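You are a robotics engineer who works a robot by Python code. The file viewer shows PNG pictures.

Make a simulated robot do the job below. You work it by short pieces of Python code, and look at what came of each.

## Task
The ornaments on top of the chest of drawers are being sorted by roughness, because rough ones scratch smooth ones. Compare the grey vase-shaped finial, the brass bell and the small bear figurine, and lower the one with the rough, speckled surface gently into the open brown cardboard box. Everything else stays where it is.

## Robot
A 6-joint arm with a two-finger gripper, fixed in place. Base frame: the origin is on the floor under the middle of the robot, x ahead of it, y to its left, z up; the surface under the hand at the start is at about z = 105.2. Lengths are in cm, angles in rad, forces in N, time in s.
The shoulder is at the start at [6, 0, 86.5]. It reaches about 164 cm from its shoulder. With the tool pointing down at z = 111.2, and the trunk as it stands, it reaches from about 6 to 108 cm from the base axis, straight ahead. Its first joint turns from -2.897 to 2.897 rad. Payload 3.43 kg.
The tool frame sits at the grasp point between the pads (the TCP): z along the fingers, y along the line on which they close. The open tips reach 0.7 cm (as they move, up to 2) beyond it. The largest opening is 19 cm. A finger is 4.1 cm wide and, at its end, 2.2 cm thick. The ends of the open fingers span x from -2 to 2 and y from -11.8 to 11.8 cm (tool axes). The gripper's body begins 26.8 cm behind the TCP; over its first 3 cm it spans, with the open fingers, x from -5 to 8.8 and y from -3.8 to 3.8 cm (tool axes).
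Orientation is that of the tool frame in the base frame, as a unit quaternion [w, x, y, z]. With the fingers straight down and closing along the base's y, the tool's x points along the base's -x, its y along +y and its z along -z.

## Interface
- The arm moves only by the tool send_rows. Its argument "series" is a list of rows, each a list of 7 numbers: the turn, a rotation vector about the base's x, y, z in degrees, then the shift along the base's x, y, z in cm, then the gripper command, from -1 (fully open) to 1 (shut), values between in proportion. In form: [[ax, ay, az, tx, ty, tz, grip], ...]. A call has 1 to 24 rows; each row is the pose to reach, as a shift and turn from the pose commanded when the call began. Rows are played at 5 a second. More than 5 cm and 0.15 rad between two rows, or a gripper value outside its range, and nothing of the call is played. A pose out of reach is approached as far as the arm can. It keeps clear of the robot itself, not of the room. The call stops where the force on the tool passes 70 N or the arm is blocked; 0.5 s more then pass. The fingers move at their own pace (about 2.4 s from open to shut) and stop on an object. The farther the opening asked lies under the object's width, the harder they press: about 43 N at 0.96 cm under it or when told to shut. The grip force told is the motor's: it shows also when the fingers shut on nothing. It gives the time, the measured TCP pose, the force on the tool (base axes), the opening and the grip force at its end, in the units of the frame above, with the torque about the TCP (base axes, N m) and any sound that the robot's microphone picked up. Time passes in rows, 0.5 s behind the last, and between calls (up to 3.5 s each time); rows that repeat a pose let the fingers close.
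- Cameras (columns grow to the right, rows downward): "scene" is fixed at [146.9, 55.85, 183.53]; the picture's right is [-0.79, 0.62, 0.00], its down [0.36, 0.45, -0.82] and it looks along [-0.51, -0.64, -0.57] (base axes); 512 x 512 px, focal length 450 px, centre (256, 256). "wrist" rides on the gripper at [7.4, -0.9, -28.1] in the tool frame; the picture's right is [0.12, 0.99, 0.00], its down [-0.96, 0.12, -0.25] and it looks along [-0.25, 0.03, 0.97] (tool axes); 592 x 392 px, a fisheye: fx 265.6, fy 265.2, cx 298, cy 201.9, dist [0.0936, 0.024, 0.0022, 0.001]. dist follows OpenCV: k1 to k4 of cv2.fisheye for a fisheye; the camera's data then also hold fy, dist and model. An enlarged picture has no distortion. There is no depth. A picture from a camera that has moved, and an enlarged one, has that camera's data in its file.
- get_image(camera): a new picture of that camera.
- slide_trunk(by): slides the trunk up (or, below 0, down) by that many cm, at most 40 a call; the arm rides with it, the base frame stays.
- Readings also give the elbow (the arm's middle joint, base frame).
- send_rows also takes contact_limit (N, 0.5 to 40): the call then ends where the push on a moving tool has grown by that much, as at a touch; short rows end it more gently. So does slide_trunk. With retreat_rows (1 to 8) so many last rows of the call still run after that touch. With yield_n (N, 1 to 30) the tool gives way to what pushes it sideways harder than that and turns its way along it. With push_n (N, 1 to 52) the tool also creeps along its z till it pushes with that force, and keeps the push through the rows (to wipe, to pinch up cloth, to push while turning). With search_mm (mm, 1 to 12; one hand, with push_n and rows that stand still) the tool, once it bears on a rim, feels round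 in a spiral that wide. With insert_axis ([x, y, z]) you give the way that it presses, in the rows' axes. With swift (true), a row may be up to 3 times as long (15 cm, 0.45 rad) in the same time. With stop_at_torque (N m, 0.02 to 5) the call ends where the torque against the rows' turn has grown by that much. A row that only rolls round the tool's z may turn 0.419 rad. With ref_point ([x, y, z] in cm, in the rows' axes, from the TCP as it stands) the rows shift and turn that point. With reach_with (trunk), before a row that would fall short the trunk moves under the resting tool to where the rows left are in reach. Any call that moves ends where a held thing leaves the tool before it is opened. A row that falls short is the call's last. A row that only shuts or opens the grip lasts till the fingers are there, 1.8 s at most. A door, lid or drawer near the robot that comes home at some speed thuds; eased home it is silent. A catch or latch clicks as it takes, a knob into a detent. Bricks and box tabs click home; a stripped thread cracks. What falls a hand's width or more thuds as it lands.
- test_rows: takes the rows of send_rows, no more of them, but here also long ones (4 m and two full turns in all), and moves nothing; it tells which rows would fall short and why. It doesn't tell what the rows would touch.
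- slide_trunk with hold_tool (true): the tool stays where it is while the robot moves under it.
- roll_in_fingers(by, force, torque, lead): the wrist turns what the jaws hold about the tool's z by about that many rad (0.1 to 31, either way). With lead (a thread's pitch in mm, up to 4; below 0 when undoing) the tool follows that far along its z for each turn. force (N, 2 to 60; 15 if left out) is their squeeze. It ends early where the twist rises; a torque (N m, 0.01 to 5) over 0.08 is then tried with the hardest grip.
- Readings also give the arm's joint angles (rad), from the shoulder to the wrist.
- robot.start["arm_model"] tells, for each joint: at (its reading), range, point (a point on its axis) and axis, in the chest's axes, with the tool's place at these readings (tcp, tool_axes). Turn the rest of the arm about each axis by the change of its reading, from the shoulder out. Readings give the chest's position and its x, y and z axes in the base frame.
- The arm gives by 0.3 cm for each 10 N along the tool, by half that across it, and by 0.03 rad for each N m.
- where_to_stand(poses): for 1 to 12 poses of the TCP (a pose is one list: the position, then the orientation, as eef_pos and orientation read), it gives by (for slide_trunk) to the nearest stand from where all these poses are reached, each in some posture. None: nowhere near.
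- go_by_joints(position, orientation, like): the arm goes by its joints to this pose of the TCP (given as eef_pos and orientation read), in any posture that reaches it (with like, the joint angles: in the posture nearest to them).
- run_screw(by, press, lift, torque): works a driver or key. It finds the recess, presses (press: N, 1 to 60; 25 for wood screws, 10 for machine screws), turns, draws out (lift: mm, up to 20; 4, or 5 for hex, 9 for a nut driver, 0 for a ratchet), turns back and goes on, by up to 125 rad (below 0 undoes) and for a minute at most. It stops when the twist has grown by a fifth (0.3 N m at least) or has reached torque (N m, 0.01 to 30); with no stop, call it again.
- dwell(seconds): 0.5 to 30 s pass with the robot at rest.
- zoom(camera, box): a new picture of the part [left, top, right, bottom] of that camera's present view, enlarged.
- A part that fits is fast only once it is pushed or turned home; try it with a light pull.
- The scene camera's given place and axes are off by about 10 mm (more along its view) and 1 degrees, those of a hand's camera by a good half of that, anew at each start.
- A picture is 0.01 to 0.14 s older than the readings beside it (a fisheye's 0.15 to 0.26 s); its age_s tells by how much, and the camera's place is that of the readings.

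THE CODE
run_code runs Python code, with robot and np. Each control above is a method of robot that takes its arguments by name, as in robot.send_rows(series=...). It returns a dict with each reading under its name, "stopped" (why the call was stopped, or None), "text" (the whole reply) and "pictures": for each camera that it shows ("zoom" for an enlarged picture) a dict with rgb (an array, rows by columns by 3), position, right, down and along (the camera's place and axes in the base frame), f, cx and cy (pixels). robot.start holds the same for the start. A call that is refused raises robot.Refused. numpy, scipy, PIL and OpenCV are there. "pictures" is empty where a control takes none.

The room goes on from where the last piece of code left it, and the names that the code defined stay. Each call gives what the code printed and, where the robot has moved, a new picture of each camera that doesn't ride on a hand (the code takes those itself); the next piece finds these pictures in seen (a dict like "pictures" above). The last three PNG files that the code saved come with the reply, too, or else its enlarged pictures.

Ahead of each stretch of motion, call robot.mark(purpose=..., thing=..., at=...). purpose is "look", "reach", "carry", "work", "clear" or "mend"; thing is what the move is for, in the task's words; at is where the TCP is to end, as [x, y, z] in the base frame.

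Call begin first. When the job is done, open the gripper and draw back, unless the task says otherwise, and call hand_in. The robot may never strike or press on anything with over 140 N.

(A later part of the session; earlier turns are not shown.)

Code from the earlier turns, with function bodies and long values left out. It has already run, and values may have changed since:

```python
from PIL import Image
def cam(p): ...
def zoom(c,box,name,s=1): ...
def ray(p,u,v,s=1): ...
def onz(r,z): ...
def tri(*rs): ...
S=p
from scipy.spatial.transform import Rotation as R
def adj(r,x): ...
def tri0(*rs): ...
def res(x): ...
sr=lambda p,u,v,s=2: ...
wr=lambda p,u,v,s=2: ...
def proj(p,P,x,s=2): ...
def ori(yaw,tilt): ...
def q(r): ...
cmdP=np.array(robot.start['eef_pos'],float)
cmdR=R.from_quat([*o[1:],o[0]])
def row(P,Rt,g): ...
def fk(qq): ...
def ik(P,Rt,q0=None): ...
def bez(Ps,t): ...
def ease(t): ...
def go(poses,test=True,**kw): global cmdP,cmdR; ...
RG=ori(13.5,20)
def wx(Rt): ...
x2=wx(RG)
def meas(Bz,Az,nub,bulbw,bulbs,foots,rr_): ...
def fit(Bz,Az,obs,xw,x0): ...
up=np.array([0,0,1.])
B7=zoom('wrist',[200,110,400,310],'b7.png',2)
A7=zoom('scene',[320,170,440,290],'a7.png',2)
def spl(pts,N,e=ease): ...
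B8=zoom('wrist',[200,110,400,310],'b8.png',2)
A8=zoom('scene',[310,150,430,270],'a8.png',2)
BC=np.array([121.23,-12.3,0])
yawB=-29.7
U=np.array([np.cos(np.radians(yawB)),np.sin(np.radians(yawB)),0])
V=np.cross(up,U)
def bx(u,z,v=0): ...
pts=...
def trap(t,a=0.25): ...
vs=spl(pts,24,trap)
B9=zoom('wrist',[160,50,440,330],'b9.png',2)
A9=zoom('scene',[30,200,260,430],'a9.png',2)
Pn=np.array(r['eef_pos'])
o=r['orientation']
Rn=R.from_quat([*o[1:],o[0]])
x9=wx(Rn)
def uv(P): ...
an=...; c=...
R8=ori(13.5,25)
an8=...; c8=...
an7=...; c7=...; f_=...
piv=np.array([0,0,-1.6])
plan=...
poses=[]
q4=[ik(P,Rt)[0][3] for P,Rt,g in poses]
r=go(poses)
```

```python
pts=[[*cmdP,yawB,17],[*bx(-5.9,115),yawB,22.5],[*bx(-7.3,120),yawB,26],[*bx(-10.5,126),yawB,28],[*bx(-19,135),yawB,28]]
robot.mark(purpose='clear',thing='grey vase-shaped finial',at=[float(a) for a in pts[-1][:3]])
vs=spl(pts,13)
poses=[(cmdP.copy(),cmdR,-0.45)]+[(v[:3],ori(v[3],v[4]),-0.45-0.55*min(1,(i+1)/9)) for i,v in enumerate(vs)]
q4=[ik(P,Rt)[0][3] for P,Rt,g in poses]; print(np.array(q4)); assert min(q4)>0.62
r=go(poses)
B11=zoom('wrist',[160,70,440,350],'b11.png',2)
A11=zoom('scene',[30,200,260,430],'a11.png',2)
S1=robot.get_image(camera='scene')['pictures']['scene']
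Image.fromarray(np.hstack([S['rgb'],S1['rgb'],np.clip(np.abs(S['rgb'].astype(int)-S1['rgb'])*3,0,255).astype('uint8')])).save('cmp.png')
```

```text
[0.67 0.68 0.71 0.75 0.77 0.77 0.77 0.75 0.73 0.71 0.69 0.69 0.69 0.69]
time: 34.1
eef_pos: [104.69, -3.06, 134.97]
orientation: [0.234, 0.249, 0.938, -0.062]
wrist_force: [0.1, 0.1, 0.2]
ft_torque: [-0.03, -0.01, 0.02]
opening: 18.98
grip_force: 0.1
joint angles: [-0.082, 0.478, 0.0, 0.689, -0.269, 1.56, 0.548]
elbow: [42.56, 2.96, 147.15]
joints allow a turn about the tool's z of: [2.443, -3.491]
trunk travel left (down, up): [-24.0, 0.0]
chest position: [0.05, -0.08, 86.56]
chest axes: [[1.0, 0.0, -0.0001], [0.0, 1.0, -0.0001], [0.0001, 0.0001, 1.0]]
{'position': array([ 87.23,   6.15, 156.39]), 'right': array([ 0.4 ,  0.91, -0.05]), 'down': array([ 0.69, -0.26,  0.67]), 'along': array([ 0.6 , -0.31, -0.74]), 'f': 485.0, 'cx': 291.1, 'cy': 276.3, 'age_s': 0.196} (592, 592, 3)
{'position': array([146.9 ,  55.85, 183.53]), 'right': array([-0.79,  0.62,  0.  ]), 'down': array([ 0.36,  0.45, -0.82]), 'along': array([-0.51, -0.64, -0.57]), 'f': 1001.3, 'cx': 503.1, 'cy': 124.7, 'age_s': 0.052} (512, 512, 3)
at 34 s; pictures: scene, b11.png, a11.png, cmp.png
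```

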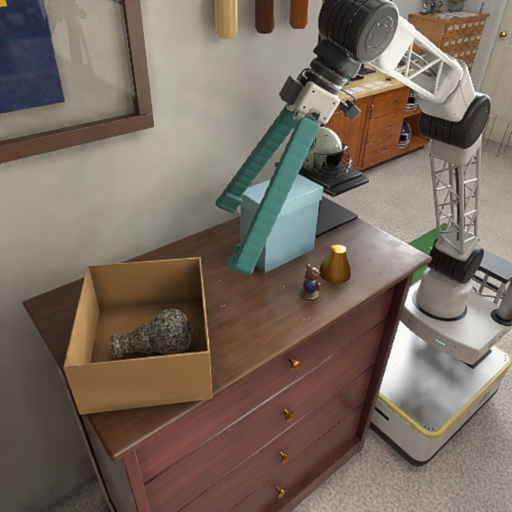

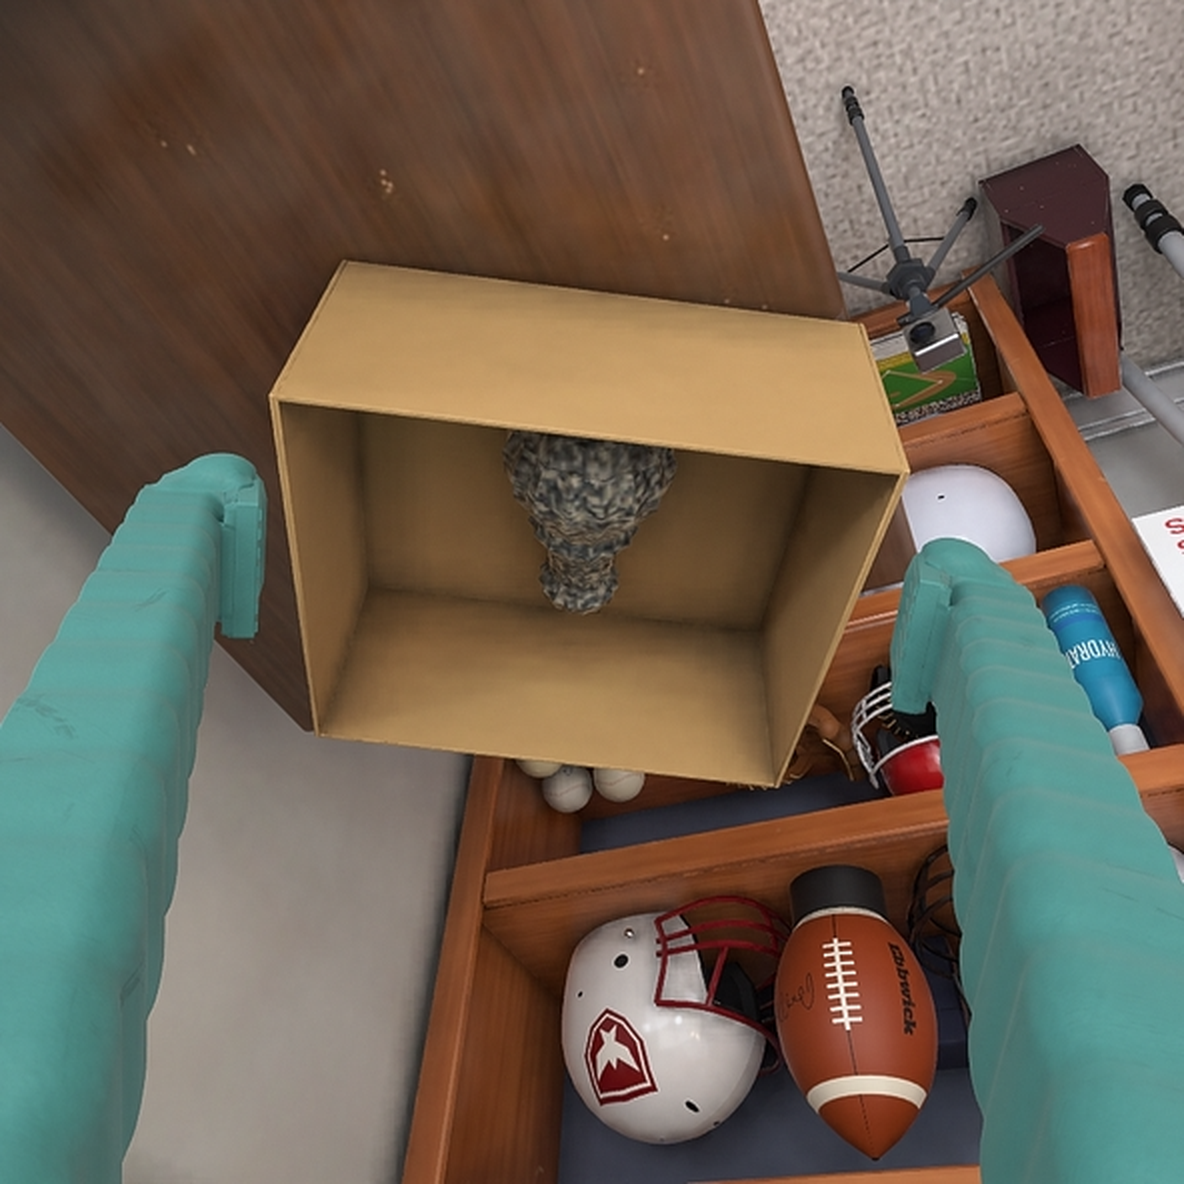

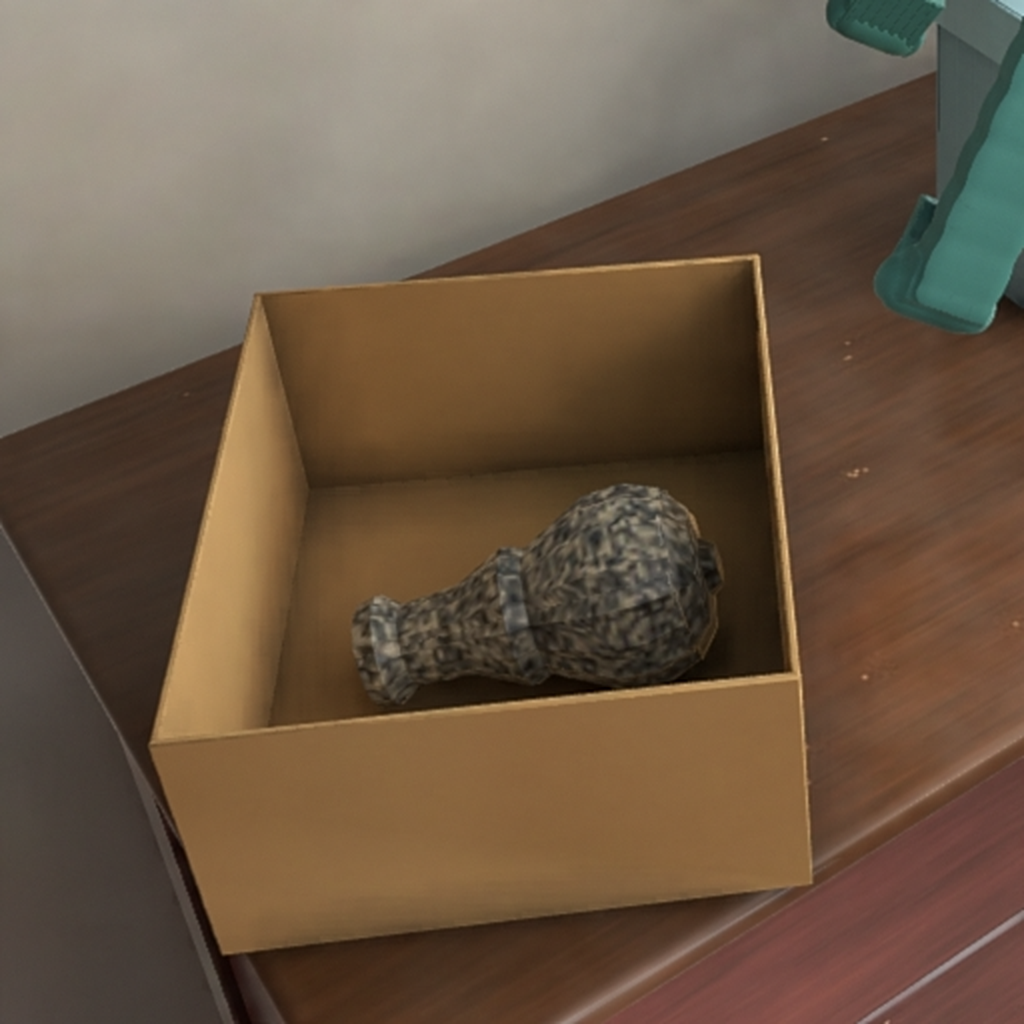

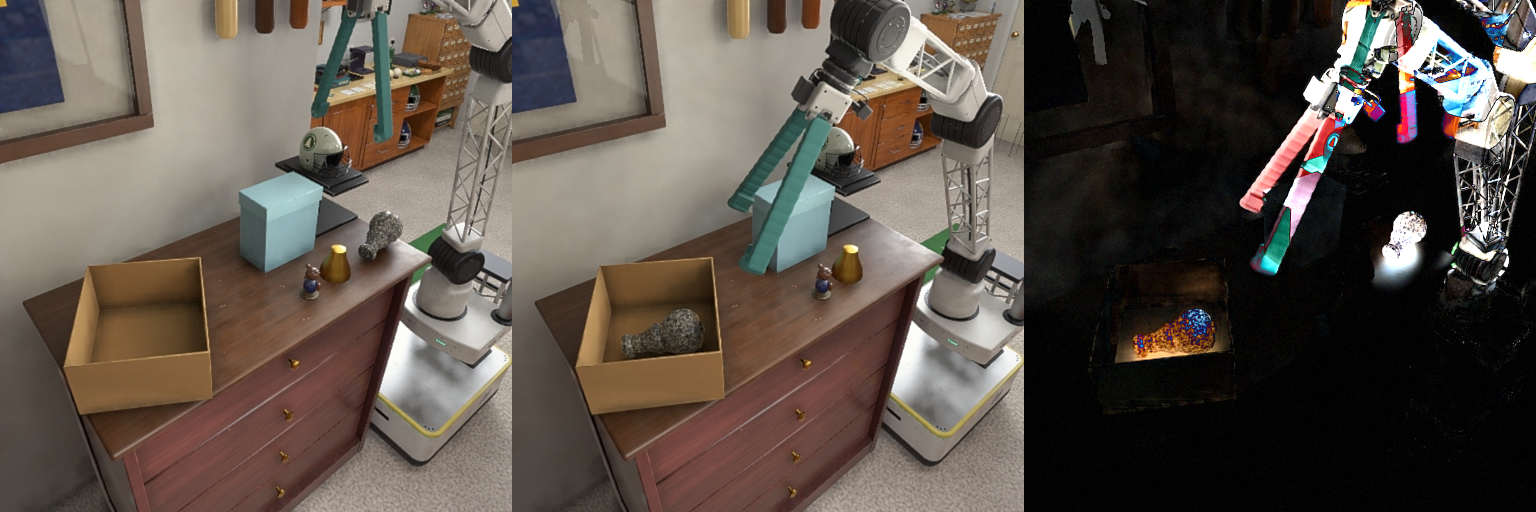

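Request:
hand_in()

```text
Handed in.
```

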